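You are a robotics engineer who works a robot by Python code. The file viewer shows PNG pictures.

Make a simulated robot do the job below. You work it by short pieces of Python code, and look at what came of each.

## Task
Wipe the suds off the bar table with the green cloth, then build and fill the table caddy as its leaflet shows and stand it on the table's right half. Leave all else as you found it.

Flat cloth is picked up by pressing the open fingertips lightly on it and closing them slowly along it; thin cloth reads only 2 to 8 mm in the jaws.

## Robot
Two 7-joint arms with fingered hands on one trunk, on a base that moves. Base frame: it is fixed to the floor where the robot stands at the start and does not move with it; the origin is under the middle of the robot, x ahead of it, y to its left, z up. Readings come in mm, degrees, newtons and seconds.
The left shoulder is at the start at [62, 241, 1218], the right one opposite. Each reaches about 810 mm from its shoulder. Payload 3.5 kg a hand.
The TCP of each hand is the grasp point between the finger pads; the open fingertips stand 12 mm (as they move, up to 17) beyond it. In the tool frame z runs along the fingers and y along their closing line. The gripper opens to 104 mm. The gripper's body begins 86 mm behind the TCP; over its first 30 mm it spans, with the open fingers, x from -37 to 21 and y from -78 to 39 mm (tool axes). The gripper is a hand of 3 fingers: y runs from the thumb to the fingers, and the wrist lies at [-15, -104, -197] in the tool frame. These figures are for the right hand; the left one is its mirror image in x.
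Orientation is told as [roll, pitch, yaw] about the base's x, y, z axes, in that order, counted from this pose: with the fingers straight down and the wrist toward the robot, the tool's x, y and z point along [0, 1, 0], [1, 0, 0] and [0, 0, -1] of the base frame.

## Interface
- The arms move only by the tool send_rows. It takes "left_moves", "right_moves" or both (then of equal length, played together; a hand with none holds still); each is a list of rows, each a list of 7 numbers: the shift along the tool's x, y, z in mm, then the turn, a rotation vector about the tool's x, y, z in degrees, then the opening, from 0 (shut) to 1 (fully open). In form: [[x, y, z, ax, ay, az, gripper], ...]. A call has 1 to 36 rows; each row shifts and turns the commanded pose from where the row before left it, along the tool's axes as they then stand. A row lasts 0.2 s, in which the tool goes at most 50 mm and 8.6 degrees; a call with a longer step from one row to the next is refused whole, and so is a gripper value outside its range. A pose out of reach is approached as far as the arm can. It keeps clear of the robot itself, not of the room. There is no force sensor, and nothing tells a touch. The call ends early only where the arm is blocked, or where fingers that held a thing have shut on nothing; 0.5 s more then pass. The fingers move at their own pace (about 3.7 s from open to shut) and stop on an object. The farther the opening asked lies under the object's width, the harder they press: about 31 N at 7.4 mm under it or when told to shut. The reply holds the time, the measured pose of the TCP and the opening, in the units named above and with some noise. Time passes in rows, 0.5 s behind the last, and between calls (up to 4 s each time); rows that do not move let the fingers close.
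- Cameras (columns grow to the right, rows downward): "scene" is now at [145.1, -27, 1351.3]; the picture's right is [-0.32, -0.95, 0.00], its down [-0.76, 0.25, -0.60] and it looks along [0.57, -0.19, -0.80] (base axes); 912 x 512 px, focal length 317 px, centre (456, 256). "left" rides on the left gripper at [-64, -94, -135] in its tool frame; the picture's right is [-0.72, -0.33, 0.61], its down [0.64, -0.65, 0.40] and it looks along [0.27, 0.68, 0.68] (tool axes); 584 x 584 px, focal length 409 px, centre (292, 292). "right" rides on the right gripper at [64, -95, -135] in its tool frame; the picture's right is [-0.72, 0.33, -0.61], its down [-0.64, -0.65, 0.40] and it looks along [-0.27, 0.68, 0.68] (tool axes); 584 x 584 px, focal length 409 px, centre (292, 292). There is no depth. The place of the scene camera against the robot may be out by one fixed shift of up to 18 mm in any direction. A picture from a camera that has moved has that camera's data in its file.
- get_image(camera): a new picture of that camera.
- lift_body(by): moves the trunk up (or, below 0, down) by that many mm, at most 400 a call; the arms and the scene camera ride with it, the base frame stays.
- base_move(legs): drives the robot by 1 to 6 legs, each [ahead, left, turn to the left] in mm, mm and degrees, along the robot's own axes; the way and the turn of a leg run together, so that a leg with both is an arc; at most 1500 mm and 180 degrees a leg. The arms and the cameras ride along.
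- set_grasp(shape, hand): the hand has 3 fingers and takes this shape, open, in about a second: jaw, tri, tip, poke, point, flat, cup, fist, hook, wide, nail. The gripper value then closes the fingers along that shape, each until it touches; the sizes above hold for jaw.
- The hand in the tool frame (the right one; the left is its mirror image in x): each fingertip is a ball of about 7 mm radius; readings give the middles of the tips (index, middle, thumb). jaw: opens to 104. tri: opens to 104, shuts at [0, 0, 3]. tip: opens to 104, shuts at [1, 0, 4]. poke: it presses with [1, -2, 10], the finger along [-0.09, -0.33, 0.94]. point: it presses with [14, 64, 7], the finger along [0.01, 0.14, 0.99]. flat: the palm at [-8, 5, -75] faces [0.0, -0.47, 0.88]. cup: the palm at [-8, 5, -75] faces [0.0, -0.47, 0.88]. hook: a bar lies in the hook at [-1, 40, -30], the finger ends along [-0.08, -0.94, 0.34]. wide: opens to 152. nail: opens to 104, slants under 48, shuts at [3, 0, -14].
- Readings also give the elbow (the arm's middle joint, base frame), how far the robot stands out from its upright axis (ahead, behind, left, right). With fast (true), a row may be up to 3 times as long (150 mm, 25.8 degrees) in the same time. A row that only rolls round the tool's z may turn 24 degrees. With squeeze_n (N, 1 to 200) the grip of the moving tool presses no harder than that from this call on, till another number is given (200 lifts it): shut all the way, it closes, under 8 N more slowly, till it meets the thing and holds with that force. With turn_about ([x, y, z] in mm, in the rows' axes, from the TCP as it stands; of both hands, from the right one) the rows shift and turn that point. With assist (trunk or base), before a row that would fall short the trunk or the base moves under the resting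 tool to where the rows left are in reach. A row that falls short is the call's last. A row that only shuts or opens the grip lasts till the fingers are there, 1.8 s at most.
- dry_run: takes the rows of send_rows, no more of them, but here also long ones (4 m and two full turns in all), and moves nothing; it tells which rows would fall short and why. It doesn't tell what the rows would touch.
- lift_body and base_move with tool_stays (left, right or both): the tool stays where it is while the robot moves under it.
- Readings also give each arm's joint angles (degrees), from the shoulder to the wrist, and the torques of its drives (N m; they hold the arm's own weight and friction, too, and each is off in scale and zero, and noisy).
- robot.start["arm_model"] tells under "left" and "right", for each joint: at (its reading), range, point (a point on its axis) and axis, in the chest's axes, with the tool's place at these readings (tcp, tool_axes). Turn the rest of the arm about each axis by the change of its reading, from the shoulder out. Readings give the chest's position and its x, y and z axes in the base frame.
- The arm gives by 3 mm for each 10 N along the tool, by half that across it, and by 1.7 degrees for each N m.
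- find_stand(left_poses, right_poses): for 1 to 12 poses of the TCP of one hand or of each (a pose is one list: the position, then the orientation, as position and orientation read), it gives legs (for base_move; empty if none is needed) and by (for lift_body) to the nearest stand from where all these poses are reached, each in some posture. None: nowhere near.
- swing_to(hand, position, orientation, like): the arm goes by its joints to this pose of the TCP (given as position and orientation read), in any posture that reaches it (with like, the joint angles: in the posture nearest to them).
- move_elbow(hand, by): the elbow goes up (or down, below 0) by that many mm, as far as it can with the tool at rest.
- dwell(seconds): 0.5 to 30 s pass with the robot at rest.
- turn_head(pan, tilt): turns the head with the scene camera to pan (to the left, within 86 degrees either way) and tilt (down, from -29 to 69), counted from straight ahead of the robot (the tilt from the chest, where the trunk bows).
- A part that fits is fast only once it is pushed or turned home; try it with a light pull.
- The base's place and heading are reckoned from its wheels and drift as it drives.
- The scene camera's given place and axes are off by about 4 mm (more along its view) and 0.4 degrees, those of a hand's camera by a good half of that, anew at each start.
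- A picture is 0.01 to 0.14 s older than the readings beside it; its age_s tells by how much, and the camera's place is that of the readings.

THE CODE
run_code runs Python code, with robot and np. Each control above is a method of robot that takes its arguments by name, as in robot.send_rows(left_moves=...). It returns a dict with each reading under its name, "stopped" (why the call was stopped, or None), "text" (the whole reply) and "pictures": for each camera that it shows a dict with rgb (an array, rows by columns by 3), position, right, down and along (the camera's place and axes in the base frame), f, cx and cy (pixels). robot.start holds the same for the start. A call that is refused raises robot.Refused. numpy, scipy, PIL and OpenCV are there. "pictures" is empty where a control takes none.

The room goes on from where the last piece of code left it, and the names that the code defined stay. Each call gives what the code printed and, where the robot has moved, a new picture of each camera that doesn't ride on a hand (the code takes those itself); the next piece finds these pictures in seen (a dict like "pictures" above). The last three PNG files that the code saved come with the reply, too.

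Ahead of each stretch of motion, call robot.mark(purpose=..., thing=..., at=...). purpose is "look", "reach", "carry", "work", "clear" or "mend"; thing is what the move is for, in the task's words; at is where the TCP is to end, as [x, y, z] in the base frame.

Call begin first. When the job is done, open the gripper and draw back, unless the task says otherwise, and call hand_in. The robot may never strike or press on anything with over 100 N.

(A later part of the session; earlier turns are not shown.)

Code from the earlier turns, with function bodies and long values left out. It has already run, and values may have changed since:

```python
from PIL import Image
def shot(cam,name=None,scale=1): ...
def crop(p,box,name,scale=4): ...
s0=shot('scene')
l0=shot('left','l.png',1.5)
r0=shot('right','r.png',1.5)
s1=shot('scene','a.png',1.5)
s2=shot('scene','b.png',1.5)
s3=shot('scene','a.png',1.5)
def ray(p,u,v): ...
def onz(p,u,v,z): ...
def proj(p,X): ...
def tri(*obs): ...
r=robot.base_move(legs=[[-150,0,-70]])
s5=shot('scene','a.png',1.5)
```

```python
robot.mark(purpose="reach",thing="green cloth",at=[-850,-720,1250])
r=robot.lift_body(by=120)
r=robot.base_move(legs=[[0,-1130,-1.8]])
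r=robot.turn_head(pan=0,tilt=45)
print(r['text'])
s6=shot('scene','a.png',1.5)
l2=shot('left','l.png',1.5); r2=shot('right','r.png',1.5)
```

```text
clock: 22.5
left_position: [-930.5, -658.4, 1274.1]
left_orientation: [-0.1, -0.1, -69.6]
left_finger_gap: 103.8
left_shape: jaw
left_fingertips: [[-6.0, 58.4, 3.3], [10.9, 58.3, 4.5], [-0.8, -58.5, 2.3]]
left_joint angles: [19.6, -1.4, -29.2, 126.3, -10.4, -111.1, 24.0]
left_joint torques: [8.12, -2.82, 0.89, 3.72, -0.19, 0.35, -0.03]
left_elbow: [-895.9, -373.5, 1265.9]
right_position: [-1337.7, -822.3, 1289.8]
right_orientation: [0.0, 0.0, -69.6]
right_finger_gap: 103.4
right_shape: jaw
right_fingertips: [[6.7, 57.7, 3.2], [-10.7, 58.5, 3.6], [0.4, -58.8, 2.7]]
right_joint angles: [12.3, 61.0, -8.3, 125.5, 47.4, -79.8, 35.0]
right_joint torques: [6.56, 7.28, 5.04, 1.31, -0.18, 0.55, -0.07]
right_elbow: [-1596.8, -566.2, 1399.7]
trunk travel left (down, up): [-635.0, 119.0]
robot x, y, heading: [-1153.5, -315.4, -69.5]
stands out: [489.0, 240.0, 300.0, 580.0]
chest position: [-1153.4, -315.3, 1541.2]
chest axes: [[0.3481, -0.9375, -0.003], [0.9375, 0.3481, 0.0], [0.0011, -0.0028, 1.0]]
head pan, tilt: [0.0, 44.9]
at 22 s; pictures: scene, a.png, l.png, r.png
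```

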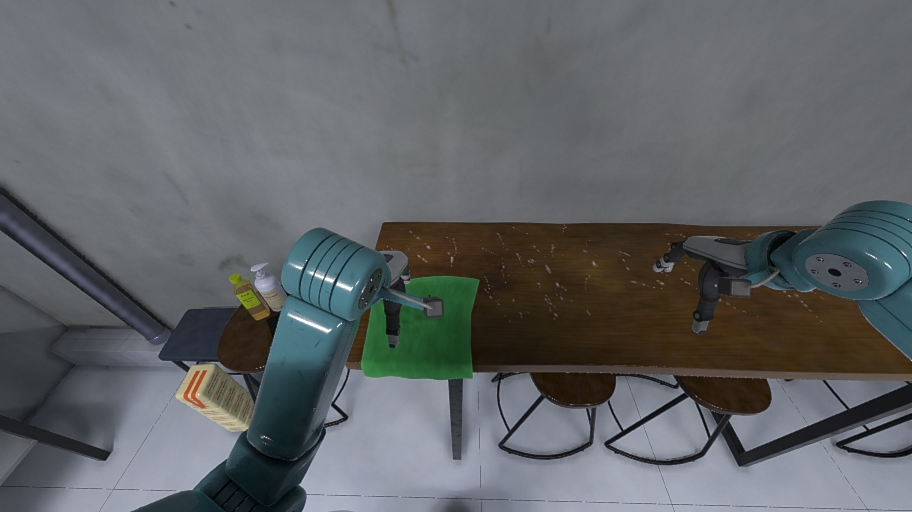

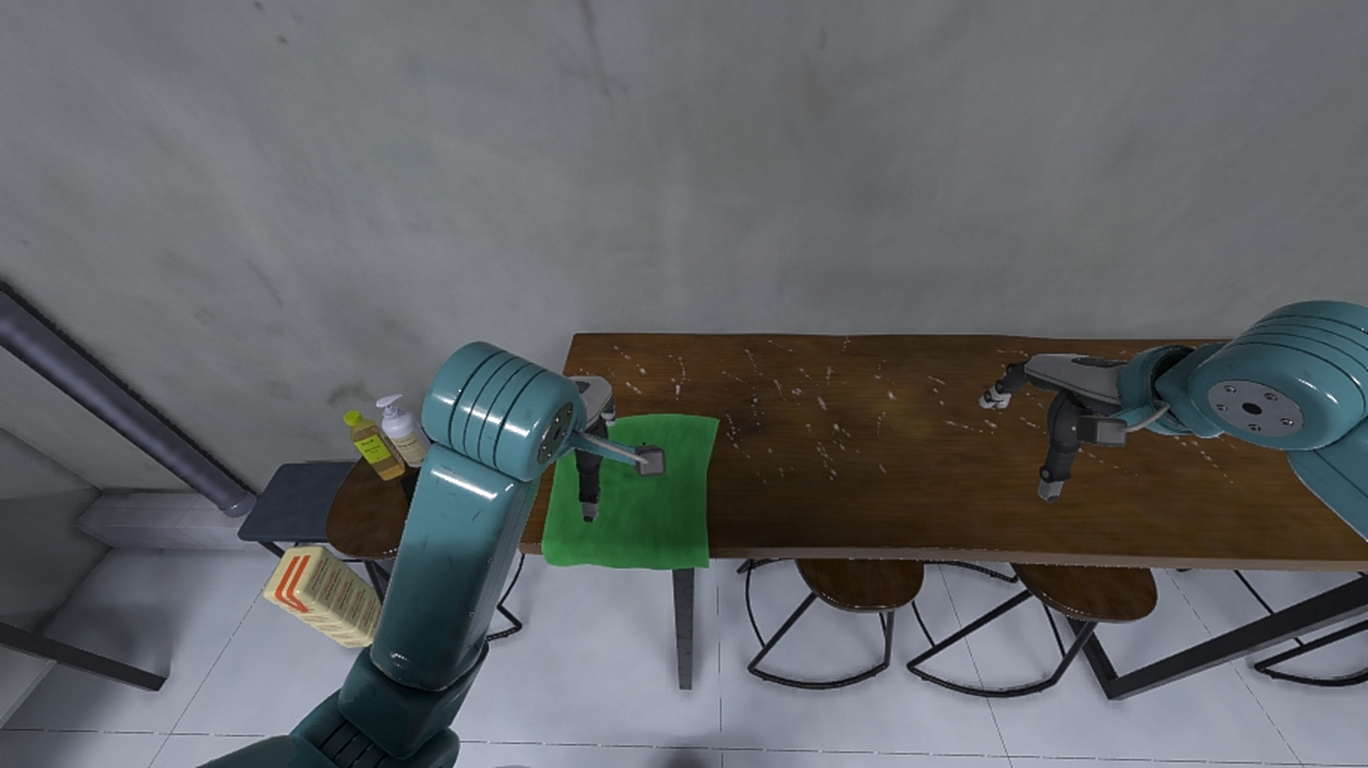

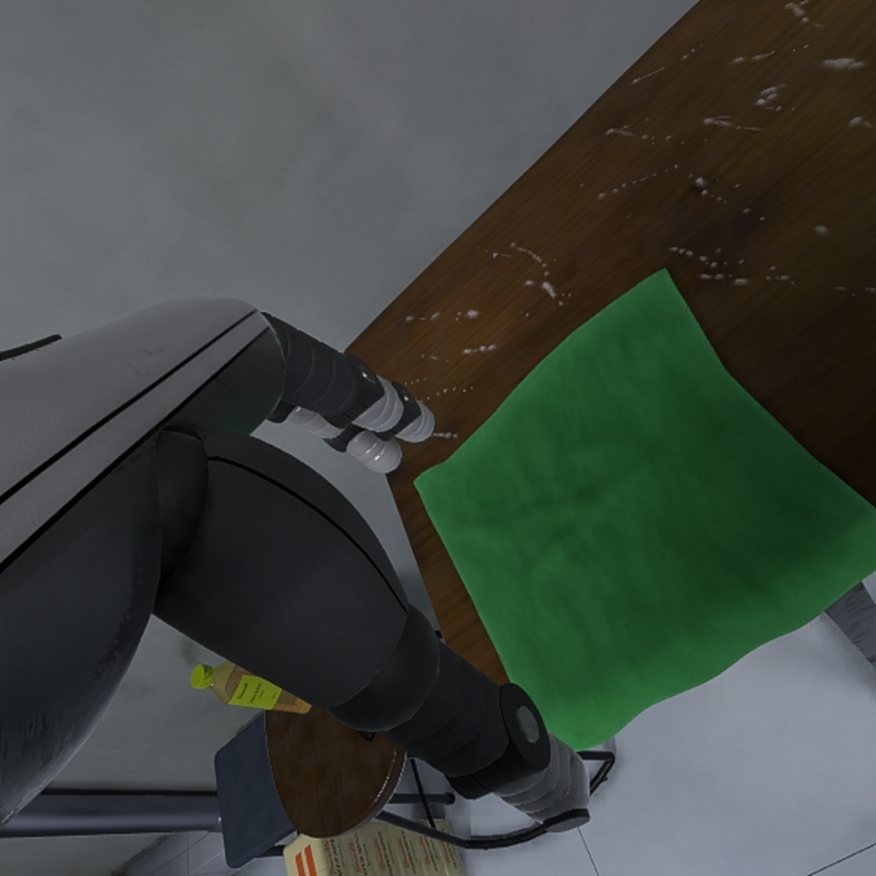

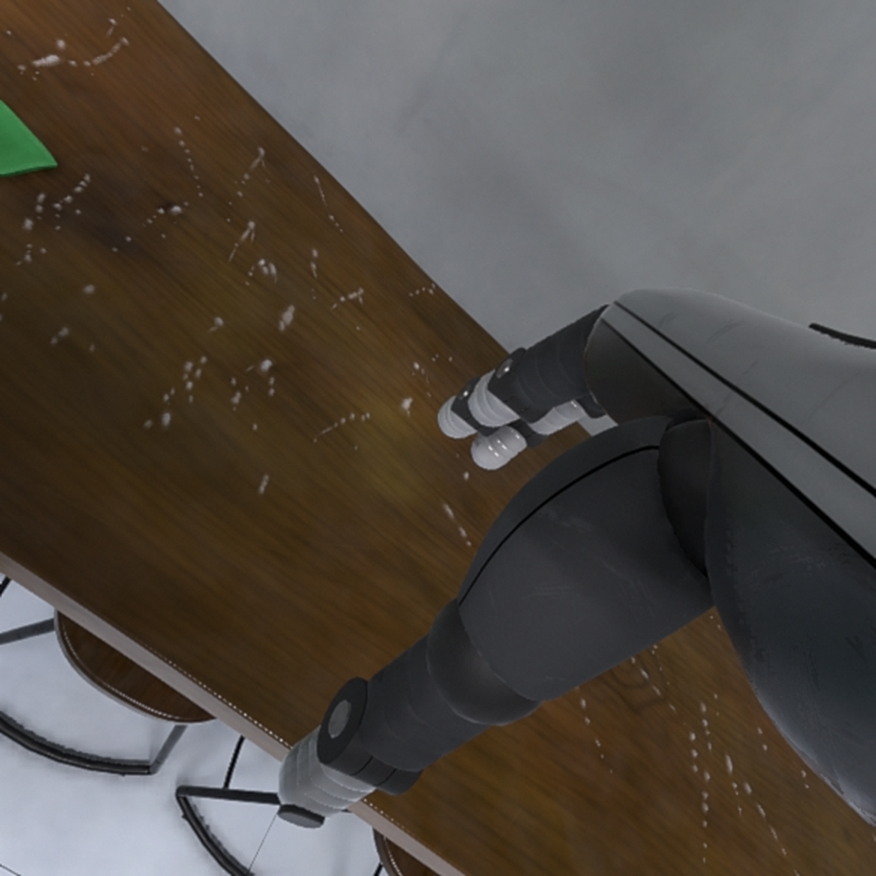

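```python
import cv2
from scipy.spatial.transform import Rotation as Rot
print('cloth corner',tri((l2,666/1.5,268/1.5),(r2,57/1.5,165/1.5)),tri((l2,666/1.5,268/1.5),(r2,57/1.5,165/1.5),(s6,719/1.5,420/1.5)))
print('spot',tri((l2,548/1.5,289/1.5),(r2,48/1.5,61/1.5)),tri((l2,548/1.5,289/1.5),(s6,678/1.5,388/1.5)))
print('spot',tri((l2,843/1.5,64/1.5),(r2,287/1.5,317/1.5)))
print('spot',tri((l2,821/1.5,230/1.5),(r2,89/1.5,289/1.5)))
class Frame:
    def __init__(s,deg):
        s.deg=deg; s.R=Rot.from_euler('z',deg,degrees=True).as_matrix()
    def w(s,p): return np.array(p,float)@s.R.T
    def l(s,p): return np.array(p,float)@s.R
T=Frame(-70)
def ortho(p,F,z,ar,lr,res=1.0,grid=100,gain=1.0):
    a=np.arange(ar[1],ar[0],-res); l=np.arange(lr[1],lr[0],-res)
    A,L=np.meshgrid(a,l,indexing='ij')
    X=F.w(np.stack([A,L,np.full_like(A,z)],-1))
    uv=proj(p,X).astype(np.float32)-0.5
    uv[((X-p['position'])@p['along'])<1]=-10
    im=cv2.remap(p['rgb'],uv[...,0],uv[...,1],cv2.INTER_CUBIC)
    im=np.clip(im.astype(float)*gain,0,255).astype(np.uint8)
    if grid:
        ov=im.copy()
        for x in np.arange(np.ceil(ar[0]/grid)*grid,ar[1],grid):
            v=int(round((ar[1]-x)/res)); cv2.line(ov,(0,v),(im.shape[1],v),(0,255,255),1); cv2.putText(im,str(int(x)),(2,v-2),0,0.45,(255,255,0),1)
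        for x in np.arange(np.ceil(lr[0]/grid)*grid,lr[1],grid):
            u=int(round((lr[1]-x)/res)); cv2.line(ov,(u,0),(u,im.shape[0]),(0,255,255),1); cv2.putText(im,str(int(x)),(u+2,12),0,0.45,(255,255,0),1)
        im=cv2.addWeighted(im,0.8,ov,0.2,0)
    return im
def save(im,name): Image.fromarray(im).save(name)
save(np.vstack([ortho(p,T,1045,(230,790),(-2500,-800),1.2,gain=1.5) for p in (s6,r2,l2)]),'a.png')
```

```text
cloth corner (array([-976.9, -977.3, 1006.4]), [0.9, 0.9]) (array([-976.5, -979.1, 1007.9]), [3.2, 1.4, 4.5])
spot (array([ -872.3, -1029.5,  1002.1]), [0.8, 0.8]) (array([ -839.6, -1123.5,   913.6]), [0.4, 0.4])
spot (array([-1149.6, -1088.4,  1003.5]), [1.6, 1.6])
spot (array([-1080.9,  -943.1,  1002.4]), [0.9, 0.9])
at 22 s; pictures: a.png
```

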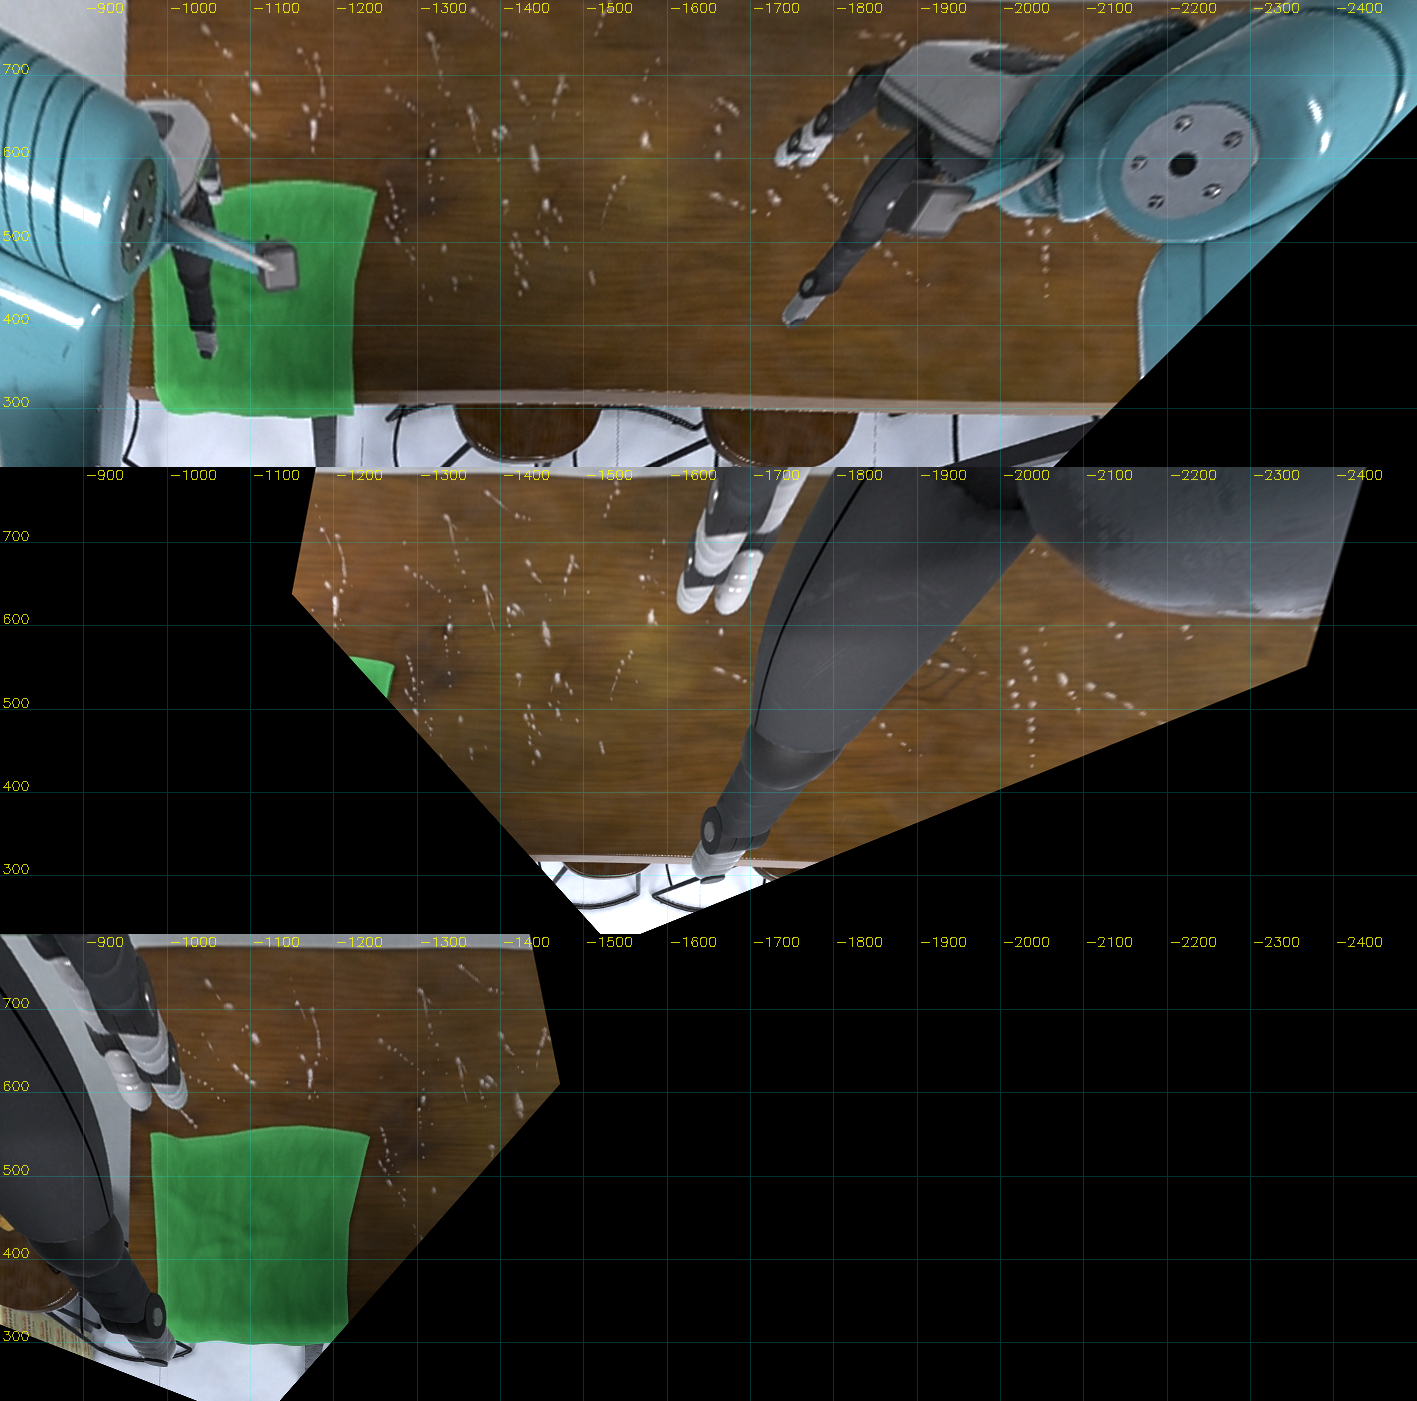

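```python
ZT=1002
save(np.vstack([ortho(p,T,ZT,(280,880),(-2800,-850),1.3,gain=1.5) for p in (s6,r2,l2)]),'a.png')
save(np.vstack([ortho(p,T,ZT,(280,880),(-2900,-850),1.3,gain=1.5) for p in (s5,s3)]),'b.png')
print('floor things',[T.l(onz(s6,u,v,0)) for u,v in ((457,460),(500,446),(740,466),(607,445))])
print('stool',[T.l(onz(s6,u,v,z)) for u,v,z in ((575,408,720),(745,415,720),(545,458,250))])
print(T.l([-1153.5,-315.4,0]),T.l(r['left_position']),T.l(r['right_position']))
print('wall',T.l(onz(s5,248,482,0)),T.l(onz(s5,308,388,0)))
```

```text
floor things [array([  374.8, -1193.5,     0. ]), array([  432.7, -1395.7,     0. ]), array([  359.3, -2474.7,     0. ]), array([  440. , -1900.5,     0. ])]
stool [array([  350.5, -1536.1,   720. ]), array([  334.3, -2019.4,   720. ]), array([  329.2, -1537.7,   250. ])]
[  -98.1 -1191.8     0. ] [  300.4 -1099.6  1274.1] [  315.2 -1538.3  1289.8]
wall [ 916.9 -818.1    0. ] [  896.1 -1314.6     0. ]
at 22 s; pictures: a.png, b.png
```

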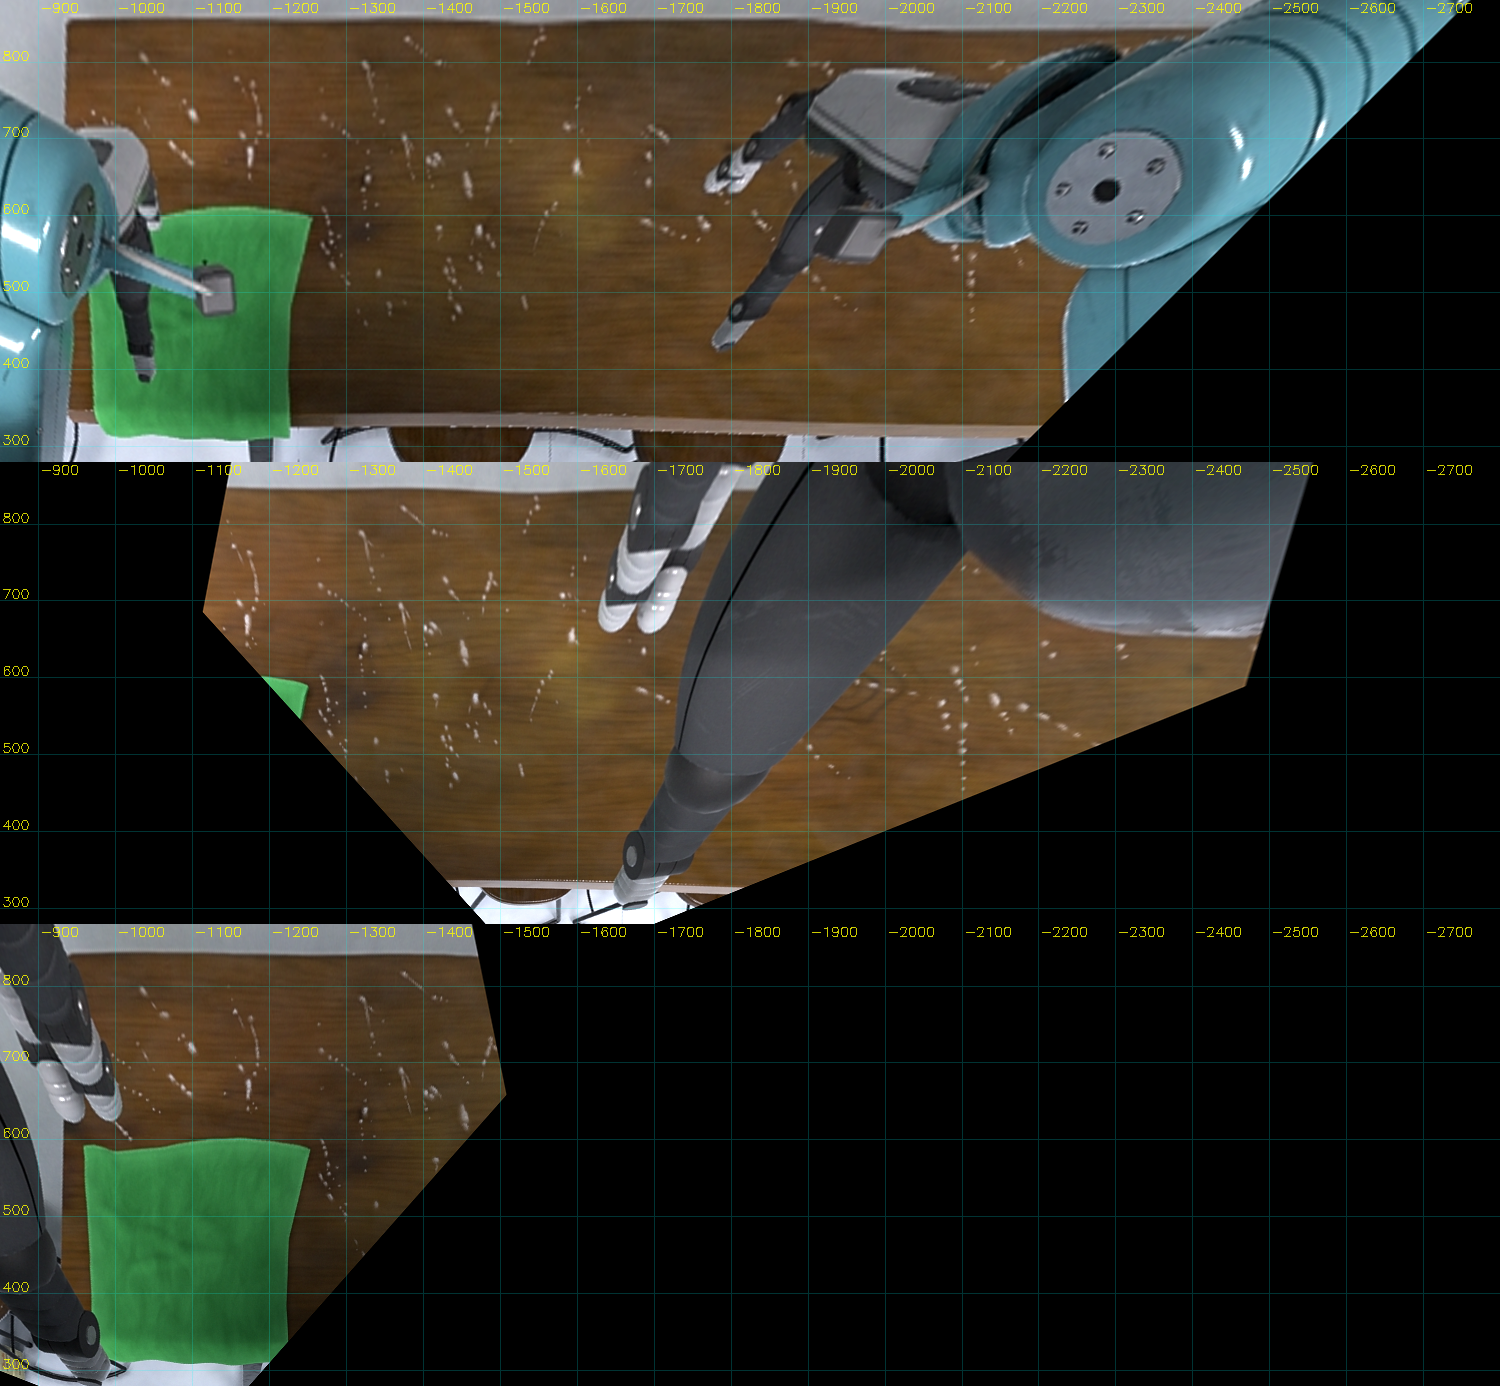

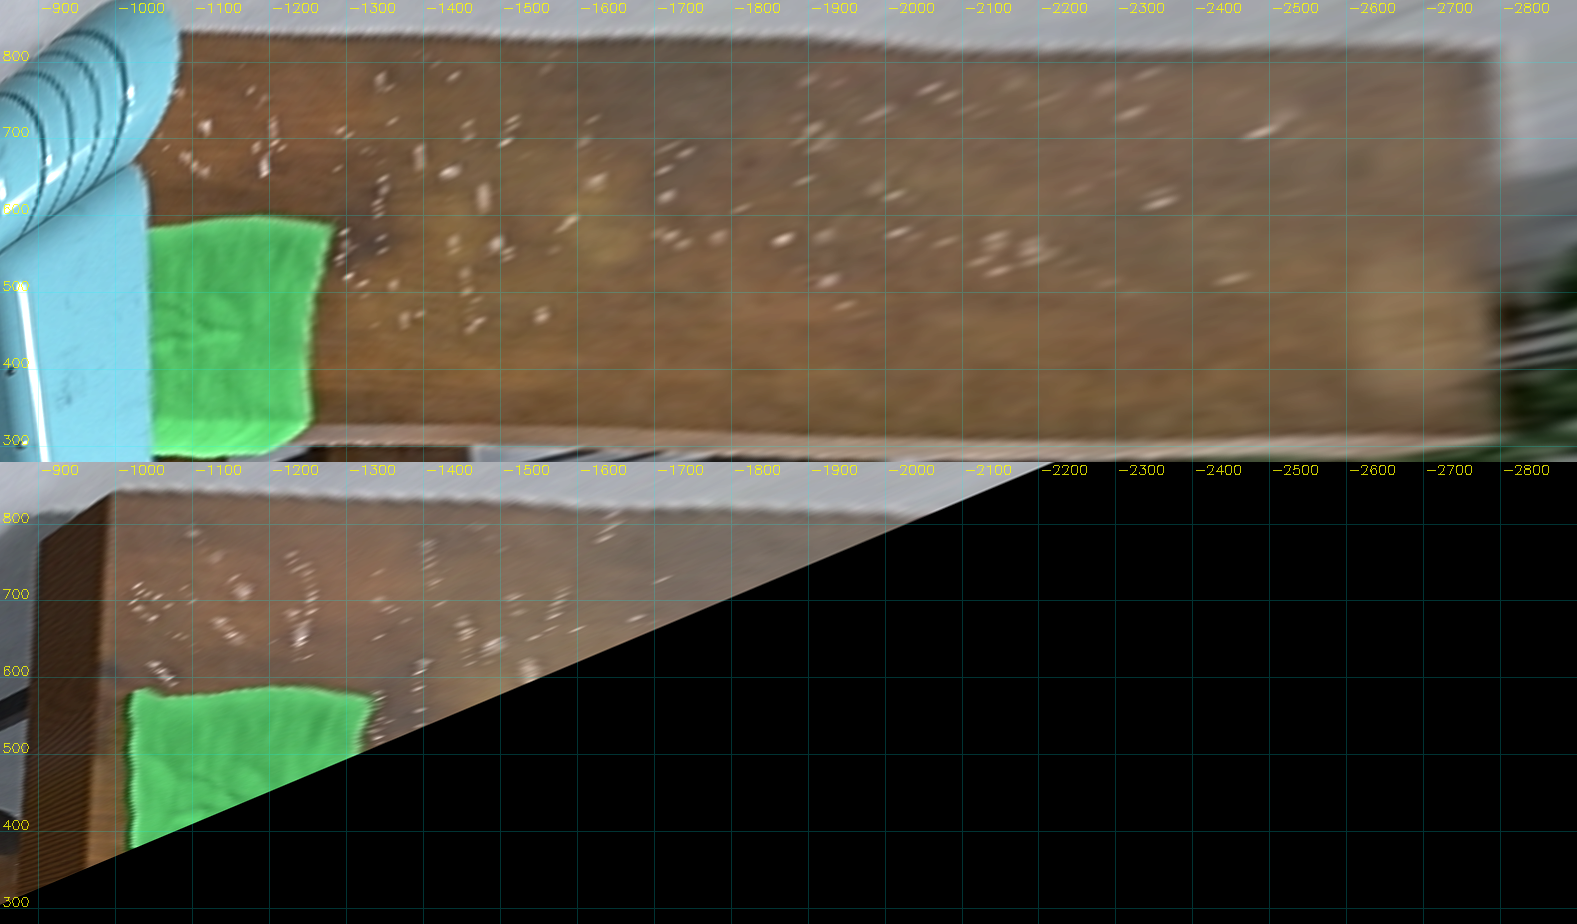

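```python
from scipy.spatial.transform import Slerp
R0=np.array([[0,1,0],[1,0,0],[0,0,-1]],float).T
def RM(o): return Rot.from_euler('xyz',o,degrees=True).as_matrix()@R0
def RPY(R): return Rot.from_matrix(R@R0.T).as_euler('xyz',degrees=True)
S={'r':r}; CMD={}; GR={'left':1.0,'right':1.0}
def upd(r,sync=('left','right')):
    S['r']=r
    for h in sync: CMD[h]=(np.array(r[h+'_position'],float),RM(r[h+'_orientation']))
    if r['stopped']: print('STOPPED',r['stopped'])
    return r
def meas(h): return np.array(S['r'][h+'_position'],float),RM(S['r'][h+'_orientation'])
def mkrows(h,wps,start=None,g0=None):
    """wps: (pos,R,grip,step mm[,nmin]) world"""
    p,R=start or CMD[h]; g=GR[h] if g0 is None else g0; rows=[]
    for w in wps:
        p1=p if w[0] is None else np.array(w[0],float); R1=R if w[1] is None else w[1]; g1=g if w[2] is None else w[2]; st=w[3]
        rv=Rot.from_matrix(R.T@R1).as_rotvec()
        n=int(max(1,np.ceil(np.linalg.norm(p1-p)/st-1e-6),np.ceil(np.degrees(np.linalg.norm(rv))/7.5),w[4] if len(w)>4 else 1))
        dR=Rot.from_rotvec(rv/n).as_matrix(); Rc=R.copy()
        for i in range(n):
            rows.append([*map(float,Rc.T@(p1-p)/n),*map(float,np.degrees(rv/n)),float(np.clip(g+(g1-g)*(i+1)/n,0,1))]); Rc=Rc@dR
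        p,R,g=p1,R1,g1
    return rows,(p,R),g
def go(h,wps,**kw):
    rows,end,g=mkrows(h,wps)
    for i in range(0,len(rows),36):
        r=robot.send_rows(**{h+'_moves':rows[i:i+36]},**kw)
        S['r']=r
        if r['stopped']:
            upd(r,(h,)); GR[h]=g; print(r['text']); return r
    CMD[h]=end; GR[h]=g
    return r
def dry(h,wps):
    rows,_,_=mkrows(h,wps); r=robot.dry_run(**{h+'_moves':rows[:36]}); return r['text']
AM=robot.start['arm_model']
def fk(h,q):
    m=AM[h]; Rr=np.eye(3); t=np.zeros(3); P=[];A=[]
    for i in range(7):
        p=Rr@np.array(m['point'][i])+t; a=Rr@np.array(m['axis'][i]); a=a/np.linalg.norm(a); P.append(p);A.append(a)
        Q=Rot.from_rotvec(a*np.radians(q[i]-m['at'][i])).as_matrix()
        Rr=Q@Rr; t=Q@(t-p)+p
    return Rr@np.array(m['tcp'])+t, Rr@np.array(m['tool_axes']).T, np.array(P),np.array(A)
def force(h,r,rref):
    tcp,_,P,A=fk(h,r[h+'_joint angles']); C=np.array(r['chest axes']).T
    J=np.cross(A,(tcp-P)/1000)@C.T
    dt=np.array(r[h+'_joint torques'])-np.array(rref[h+'_joint torques'])
    W=np.array([1,1,1,1.5,5,5,5.])
    return -np.linalg.lstsq(J*W[:,None],dt*W,rcond=None)[0]
def rep(h,F):
    r=S['r']; o=np.array(r[h+'_orientation']); o[2]-=F.deg
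    print(h,'pos',F.l(r[h+'_position']),'cmd',F.l(CMD[h][0]),'rpy',o,'gap',r[h+'_finger_gap'],'q',r[h+'_joint angles'],'tq',r[h+'_joint torques'],'tips',r[h+'_fingertips'])
def base(F):
    b=S['r']['robot x, y, heading']; return np.array([*F.l([b[0],b[1],0])[:2],b[2]-F.deg])
def ori(F,roll=0,pitch=0,yaw=0): return RM([roll,pitch,yaw+F.deg])
robot.mark(purpose="reach",thing="green cloth",at=T.w([455,-1098,1017]).tolist())
upd(robot.base_move(legs=[[130,-60,-0.8]])); print(base(T))
upd(robot.lift_body(by=-170)); print(S['r']['chest position'],S['r']['stands out'])
go('left',[(T.w([440,-1100,1065]),ori(T),1,35),(T.w([455,-1098,1030]),ori(T),1,15)])
rep('left',T)
l3=shot('left','l.png',1.5); r3=shot('right','r.png',1.5)
```

```text
[   30.2 -1254.     -0.3]
[-1161.3, -469.8, 1371.5] [488.0, 240.0, 301.0, 588.0]
left pos [  456.6 -1098.1  1029.3] cmd [  455. -1098.  1030.] rpy [0.1 0.  0.1] gap 103.8 q [13.7, 15.4, -25.5, 123.0, 1.6, -94.0, 29.9] tq [7.01, 0.57, 2.85, 4.64, -0.22, 0.39, -0.02] tips [[-6.0, 58.4, 3.3], [10.9, 58.3, 4.5], [-0.8, -58.5, 2.3]]
at 28 s; pictures: scene, l.png, r.png
```

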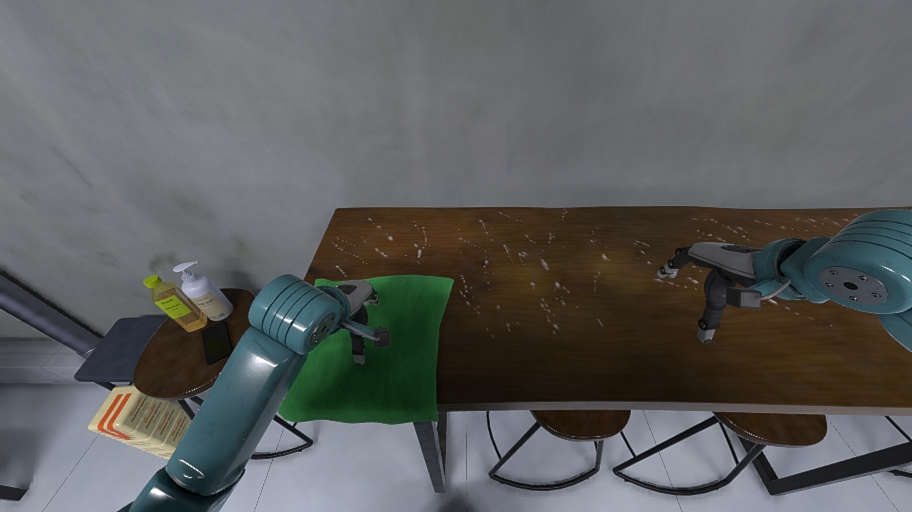

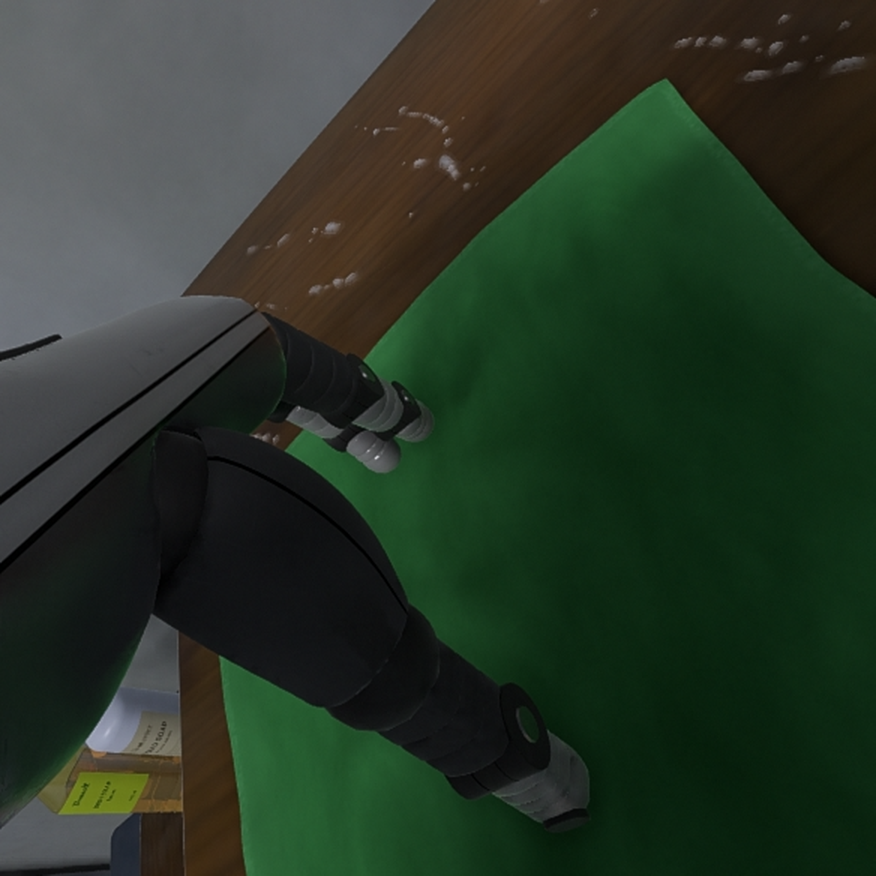

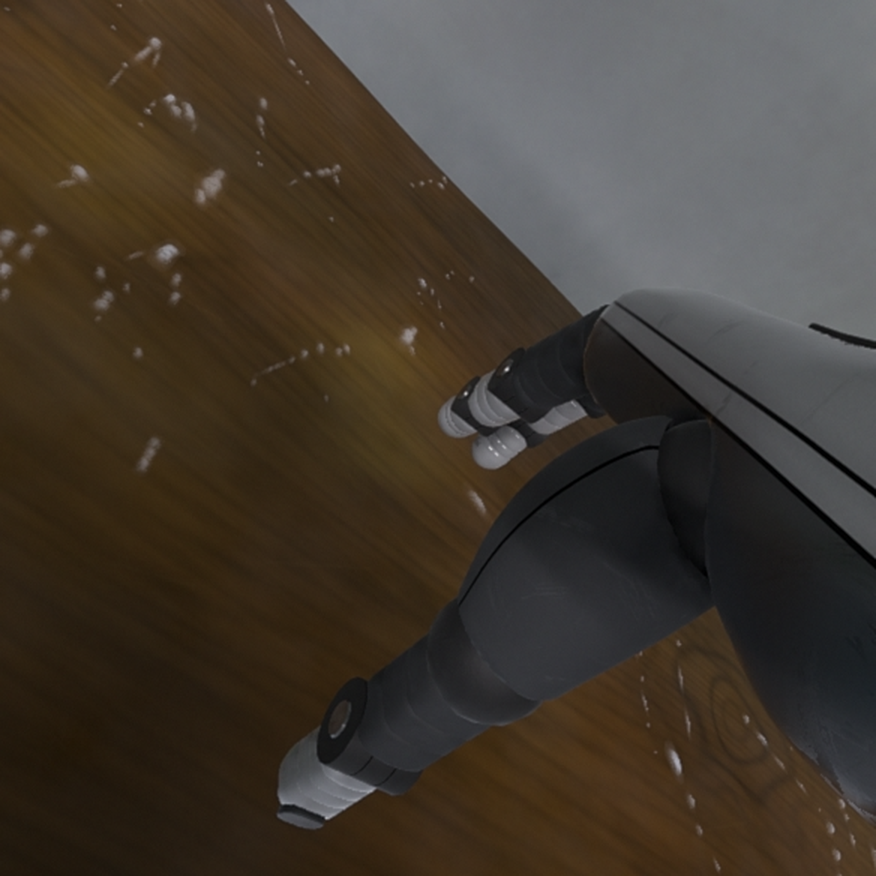

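```python
s7=seen['scene']; rref=S['r']
for z in (1019,1015,1012,1009,1007):
    r=go('left',[(T.w([455,-1098,z]),ori(T,pitch=-1),1,6)])
    f=T.l(force('left',r,rref)); rep('left',T); print(z,f)
    if abs(f[2])>7: break
print(dry('left',[(T.w([715,-1080,z]),None,1,20)]))
```

```text
left pos [  456.7 -1097.6  1018.8] cmd [  455. -1098.  1019.] rpy [ 0.  -0.9 -0.1] gap 103.8 q [12.0, 15.9, -25.8, 122.3, 0.5, -90.8, 30.3] tq [7.72, 0.36, 2.7, 4.42, -0.21, 0.32, -0.03] tips [[-6.0, 58.4, 3.3], [10.9, 58.3, 4.5], [-0.8, -58.5, 2.3]]
1019 [ 0.1 -0.1 -0. ]
left pos [  456.6 -1097.9  1013.3] cmd [  455. -1098.  1015.] rpy [ 0.  -0.9 -0.1] gap 103.8 q [11.6, 15.9, -25.9, 121.8, 0.4, -90.0, 30.4] tq [6.82, 0.76, 2.35, 4.42, -0.33, 0.38, 0.0] tips [[-6.0, 58.4, 3.3], [10.9, 58.3, 4.5], [-0.8, -58.5, 2.3]]
1015 [-0.6 -0.2  0.8]
left pos [  457.6 -1097.9  1012.8] cmd [  455. -1098.  1012.] rpy [ 0.  -0.9 -0.1] gap 103.9 q [11.4, 16.0, -25.9, 121.5, 0.2, -89.4, 30.5] tq [6.8, 0.69, 2.02, 4.13, -0.14, 0.13, -0.04] tips [[-6.0, 58.4, 3.3], [10.9, 58.3, 4.5], [-0.8, -58.5, 2.3]]
1012 [ 0.6 -0.1  1.2]
left pos [  457.4 -1098.1  1012.3] cmd [  455. -1098.  1009.] rpy [ 0. -1.  0.] gap 103.9 q [11.3, 16.0, -25.9, 121.5, 0.1, -89.2, 30.5] tq [4.46, 0.97, 1.15, 3.01, 0.07, -0.12, -0.03] tips [[-6.0, 58.4, 3.3], [10.9, 58.3, 4.5], [-0.2, -59.8, 2.6]]
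1009 [0.2 0.5 5.5]
left pos [  456.4 -1099.   1010.6] cmd [  455. -1098.  1007.] rpy [ 0.  -1.   0.1] gap 103.8 q [11.2, 16.0, -26.0, 121.5, 0.0, -89.0, 30.5] tq [3.02, 0.96, 0.49, 1.3, 0.24, -0.22, -0.07] tips [[-6.0, 58.4, 3.3], [10.9, 58.3, 4.5], [-0.2, -59.8, 2.6]]
1007 [-1.9  1.3 11. ]
every row is in reach
left fingertips at the last pose, as now bent (base frame): [[-756.0, -1098.0, 1004.0], [-739.0, -1094.0, 1003.0], [-790.0, -985.0, 1003.0]]
at 31 s; pictures: scene
```

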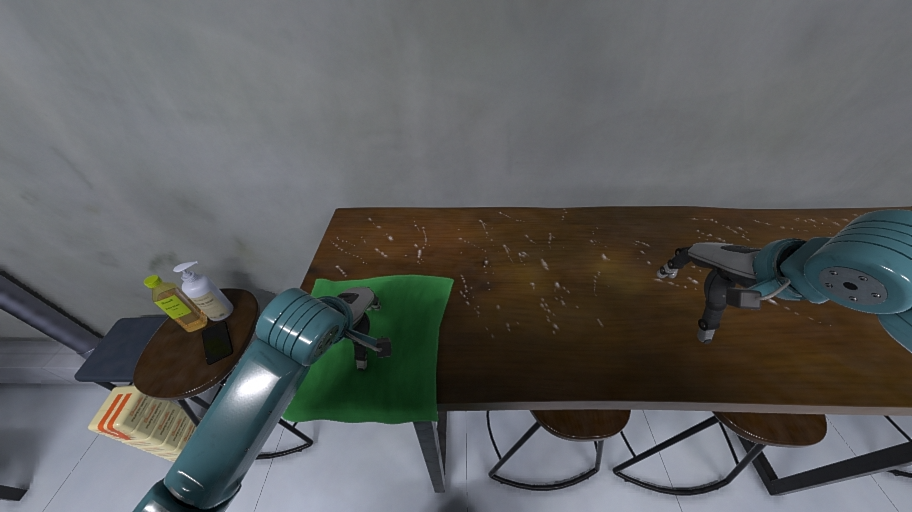

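```python
robot.mark(purpose="work",thing="wipe suds with green cloth",at=T.w([715,-1075,1007]).tolist())
r=go('left',[(T.w([470,-1097,1007]),None,1,8),(T.w([570,-1088,1007]),None,1,18)])
rep('left',T)
l4=shot('left','l.png',1.5); s=shot('scene')
save(np.vstack([ortho(p,T,ZT,(280,900),(-2200,-850),1,gain=1.5) for p in (s7,s)]),'a.png')
```

```text
left pos [  570.5 -1090.4  1012.3] cmd [  570. -1088.  1007.] rpy [ 0.1 -1.  -0.1] gap 102.4 q [28.3, 11.6, -23.6, 95.2, 5.5, -80.1, 24.9] tq [7.74, 1.15, 2.14, 1.39, -0.08, 0.12, -0.08] tips [[-6.0, 58.4, 3.3], [10.9, 60.2, 4.2], [0.5, -58.3, 1.7]]
at 33 s; pictures: scene, l.png, a.png
```

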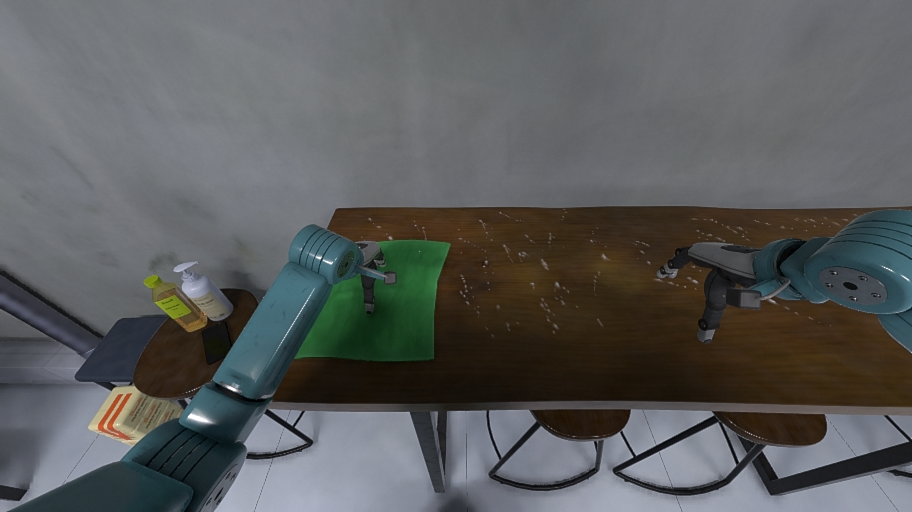

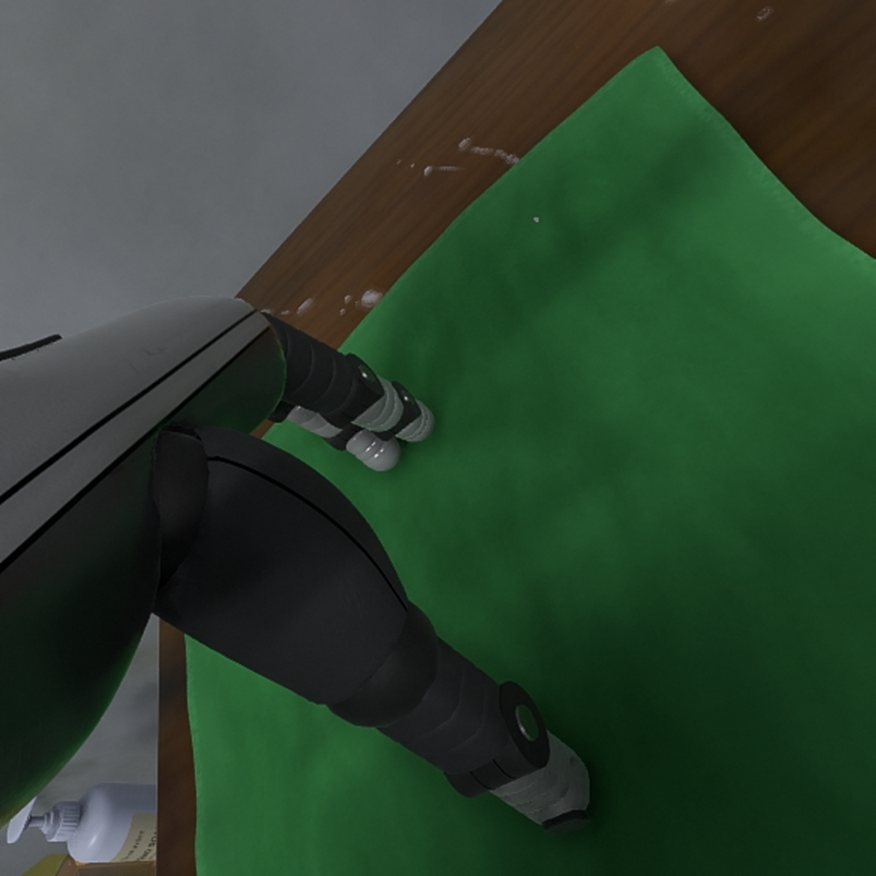

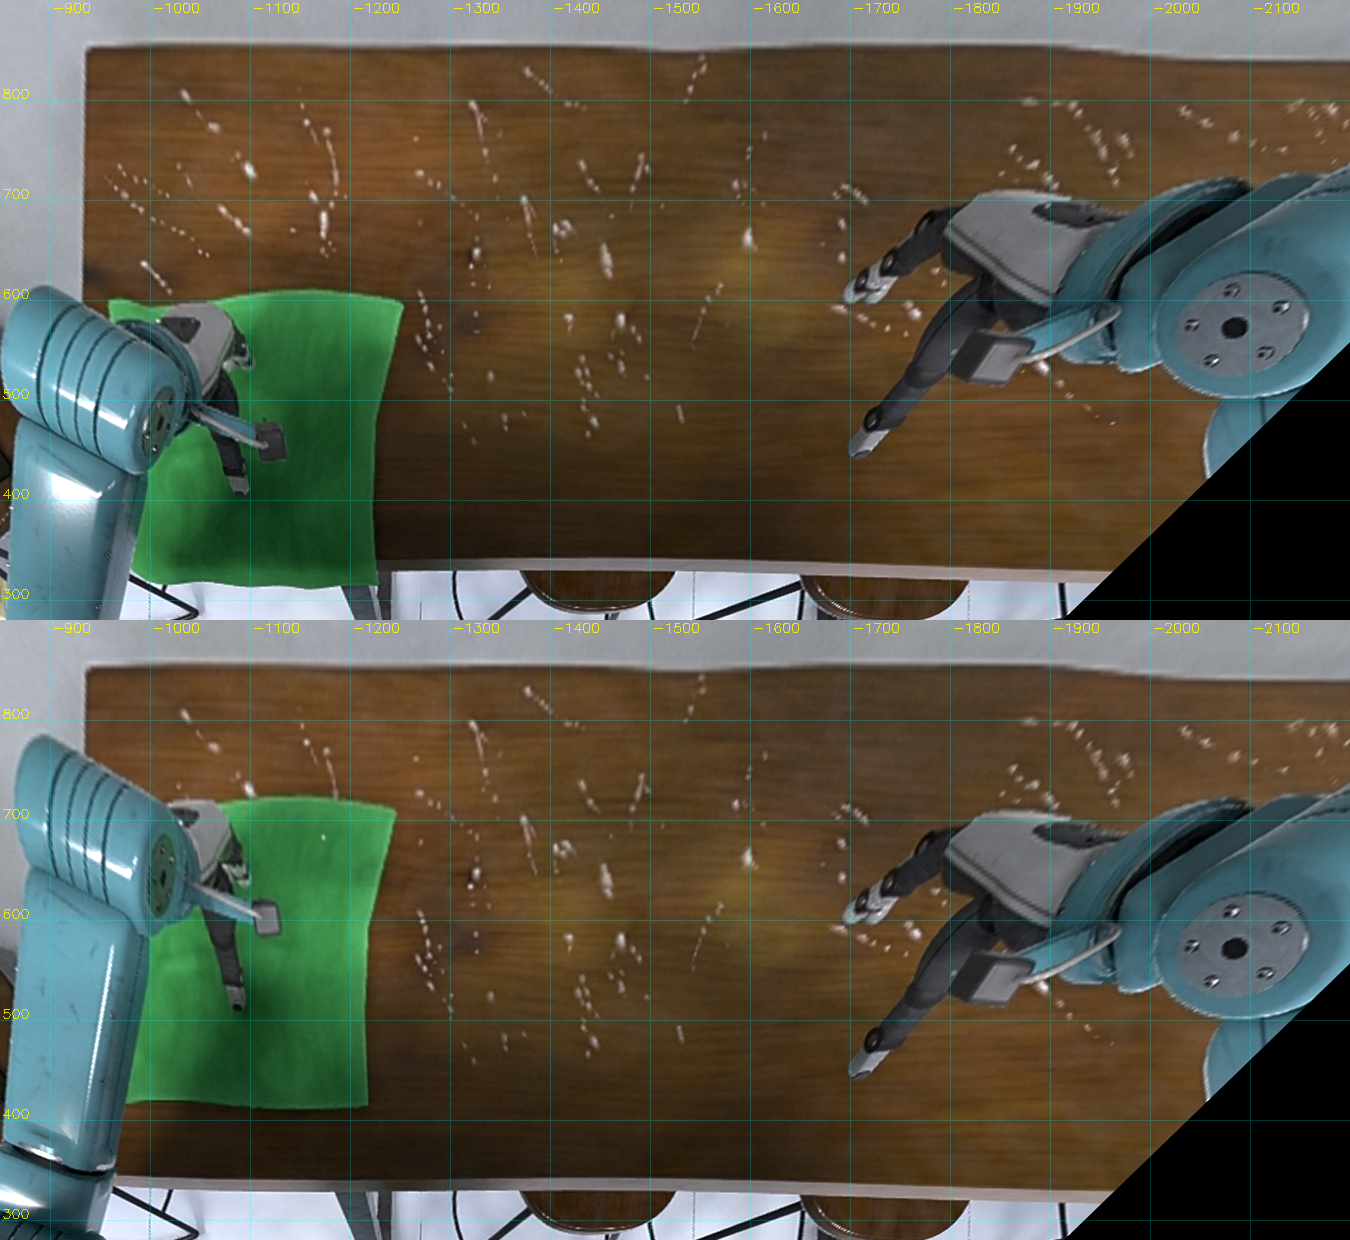

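```python
print(dry('left',[(T.w([660,-1045,1007]),None,1,20),(T.w([720,-1045,1007]),None,1,20),(T.w([720,-1080,1007]),None,1,20)]))
r=go('left',[(T.w([660,-1045,1007]),None,1,20),(T.w([720,-1045,1007]),None,1,20)])
rep('left',T)
robot.mark(purpose="work",thing="wipe suds with green cloth",at=T.w([720,-1500,1007]).tolist())
def bmove(legs,keep=('left','right'),**kw):
    """base move; commanded poses ride along"""
    b0=S['r']['robot x, y, heading']; r=robot.base_move(legs=legs,**kw); b1=r['robot x, y, heading']
    Q=Rot.from_euler('z',b1[2]-b0[2],degrees=True).as_matrix()
    old=dict(CMD); upd(r)
    for h in keep:
        CMD[h]=(Q@(old[h][0]-[b0[0],b0[1],0])+[b1[0],b1[1],0],Q@old[h][1])
    return r
r=bmove([[0,-450,0]],keep=('left',))
rep('left',T); print(base(T),r['clock'])
l4=shot('left','l.png',1.5); s=shot('scene')
save(np.vstack([ortho(p,T,ZT,(280,900),(-2200,-850),1,gain=1.5) for p in (s7,s)]),'a.png')
```

```text
every row is in reach
left fingertips at the last pose, as now bent (base frame): [[-754.0, -1103.0, 1004.0], [-738.0, -1099.0, 1003.0], [-789.0, -991.0, 1003.0]]
left pos [  718.3 -1046.1  1011.8] cmd [  720. -1045.  1007.] rpy [ 0.  -1.  -0.1] gap 102.9 q [60.4, 5.8, -25.4, 34.4, 17.0, -52.2, 12.0] tq [11.29, 0.47, 0.9, 2.49, -0.14, 0.12, -0.03] tips [[-6.0, 58.4, 3.3], [10.5, 59.7, 4.0], [0.5, -58.3, 1.7]]
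left pos [  716.8 -1490.3  1011. ] cmd [  718.5 -1492.9  1007. ] rpy [ 0.1 -1.1  0.3] gap 96.8 q [60.6, 5.8, -25.4, 34.0, 17.0, -51.9, 12.0] tq [11.17, -0.59, 0.92, 2.64, 0.24, -0.17, -0.01] tips [[-5.7, 58.5, 2.5], [9.8, 59.4, 3.9], [0.3, -60.3, 1.0]]
[   29.4 -1703.2    -0.2] 41.6
at 42 s; pictures: scene, l.png, a.png
```

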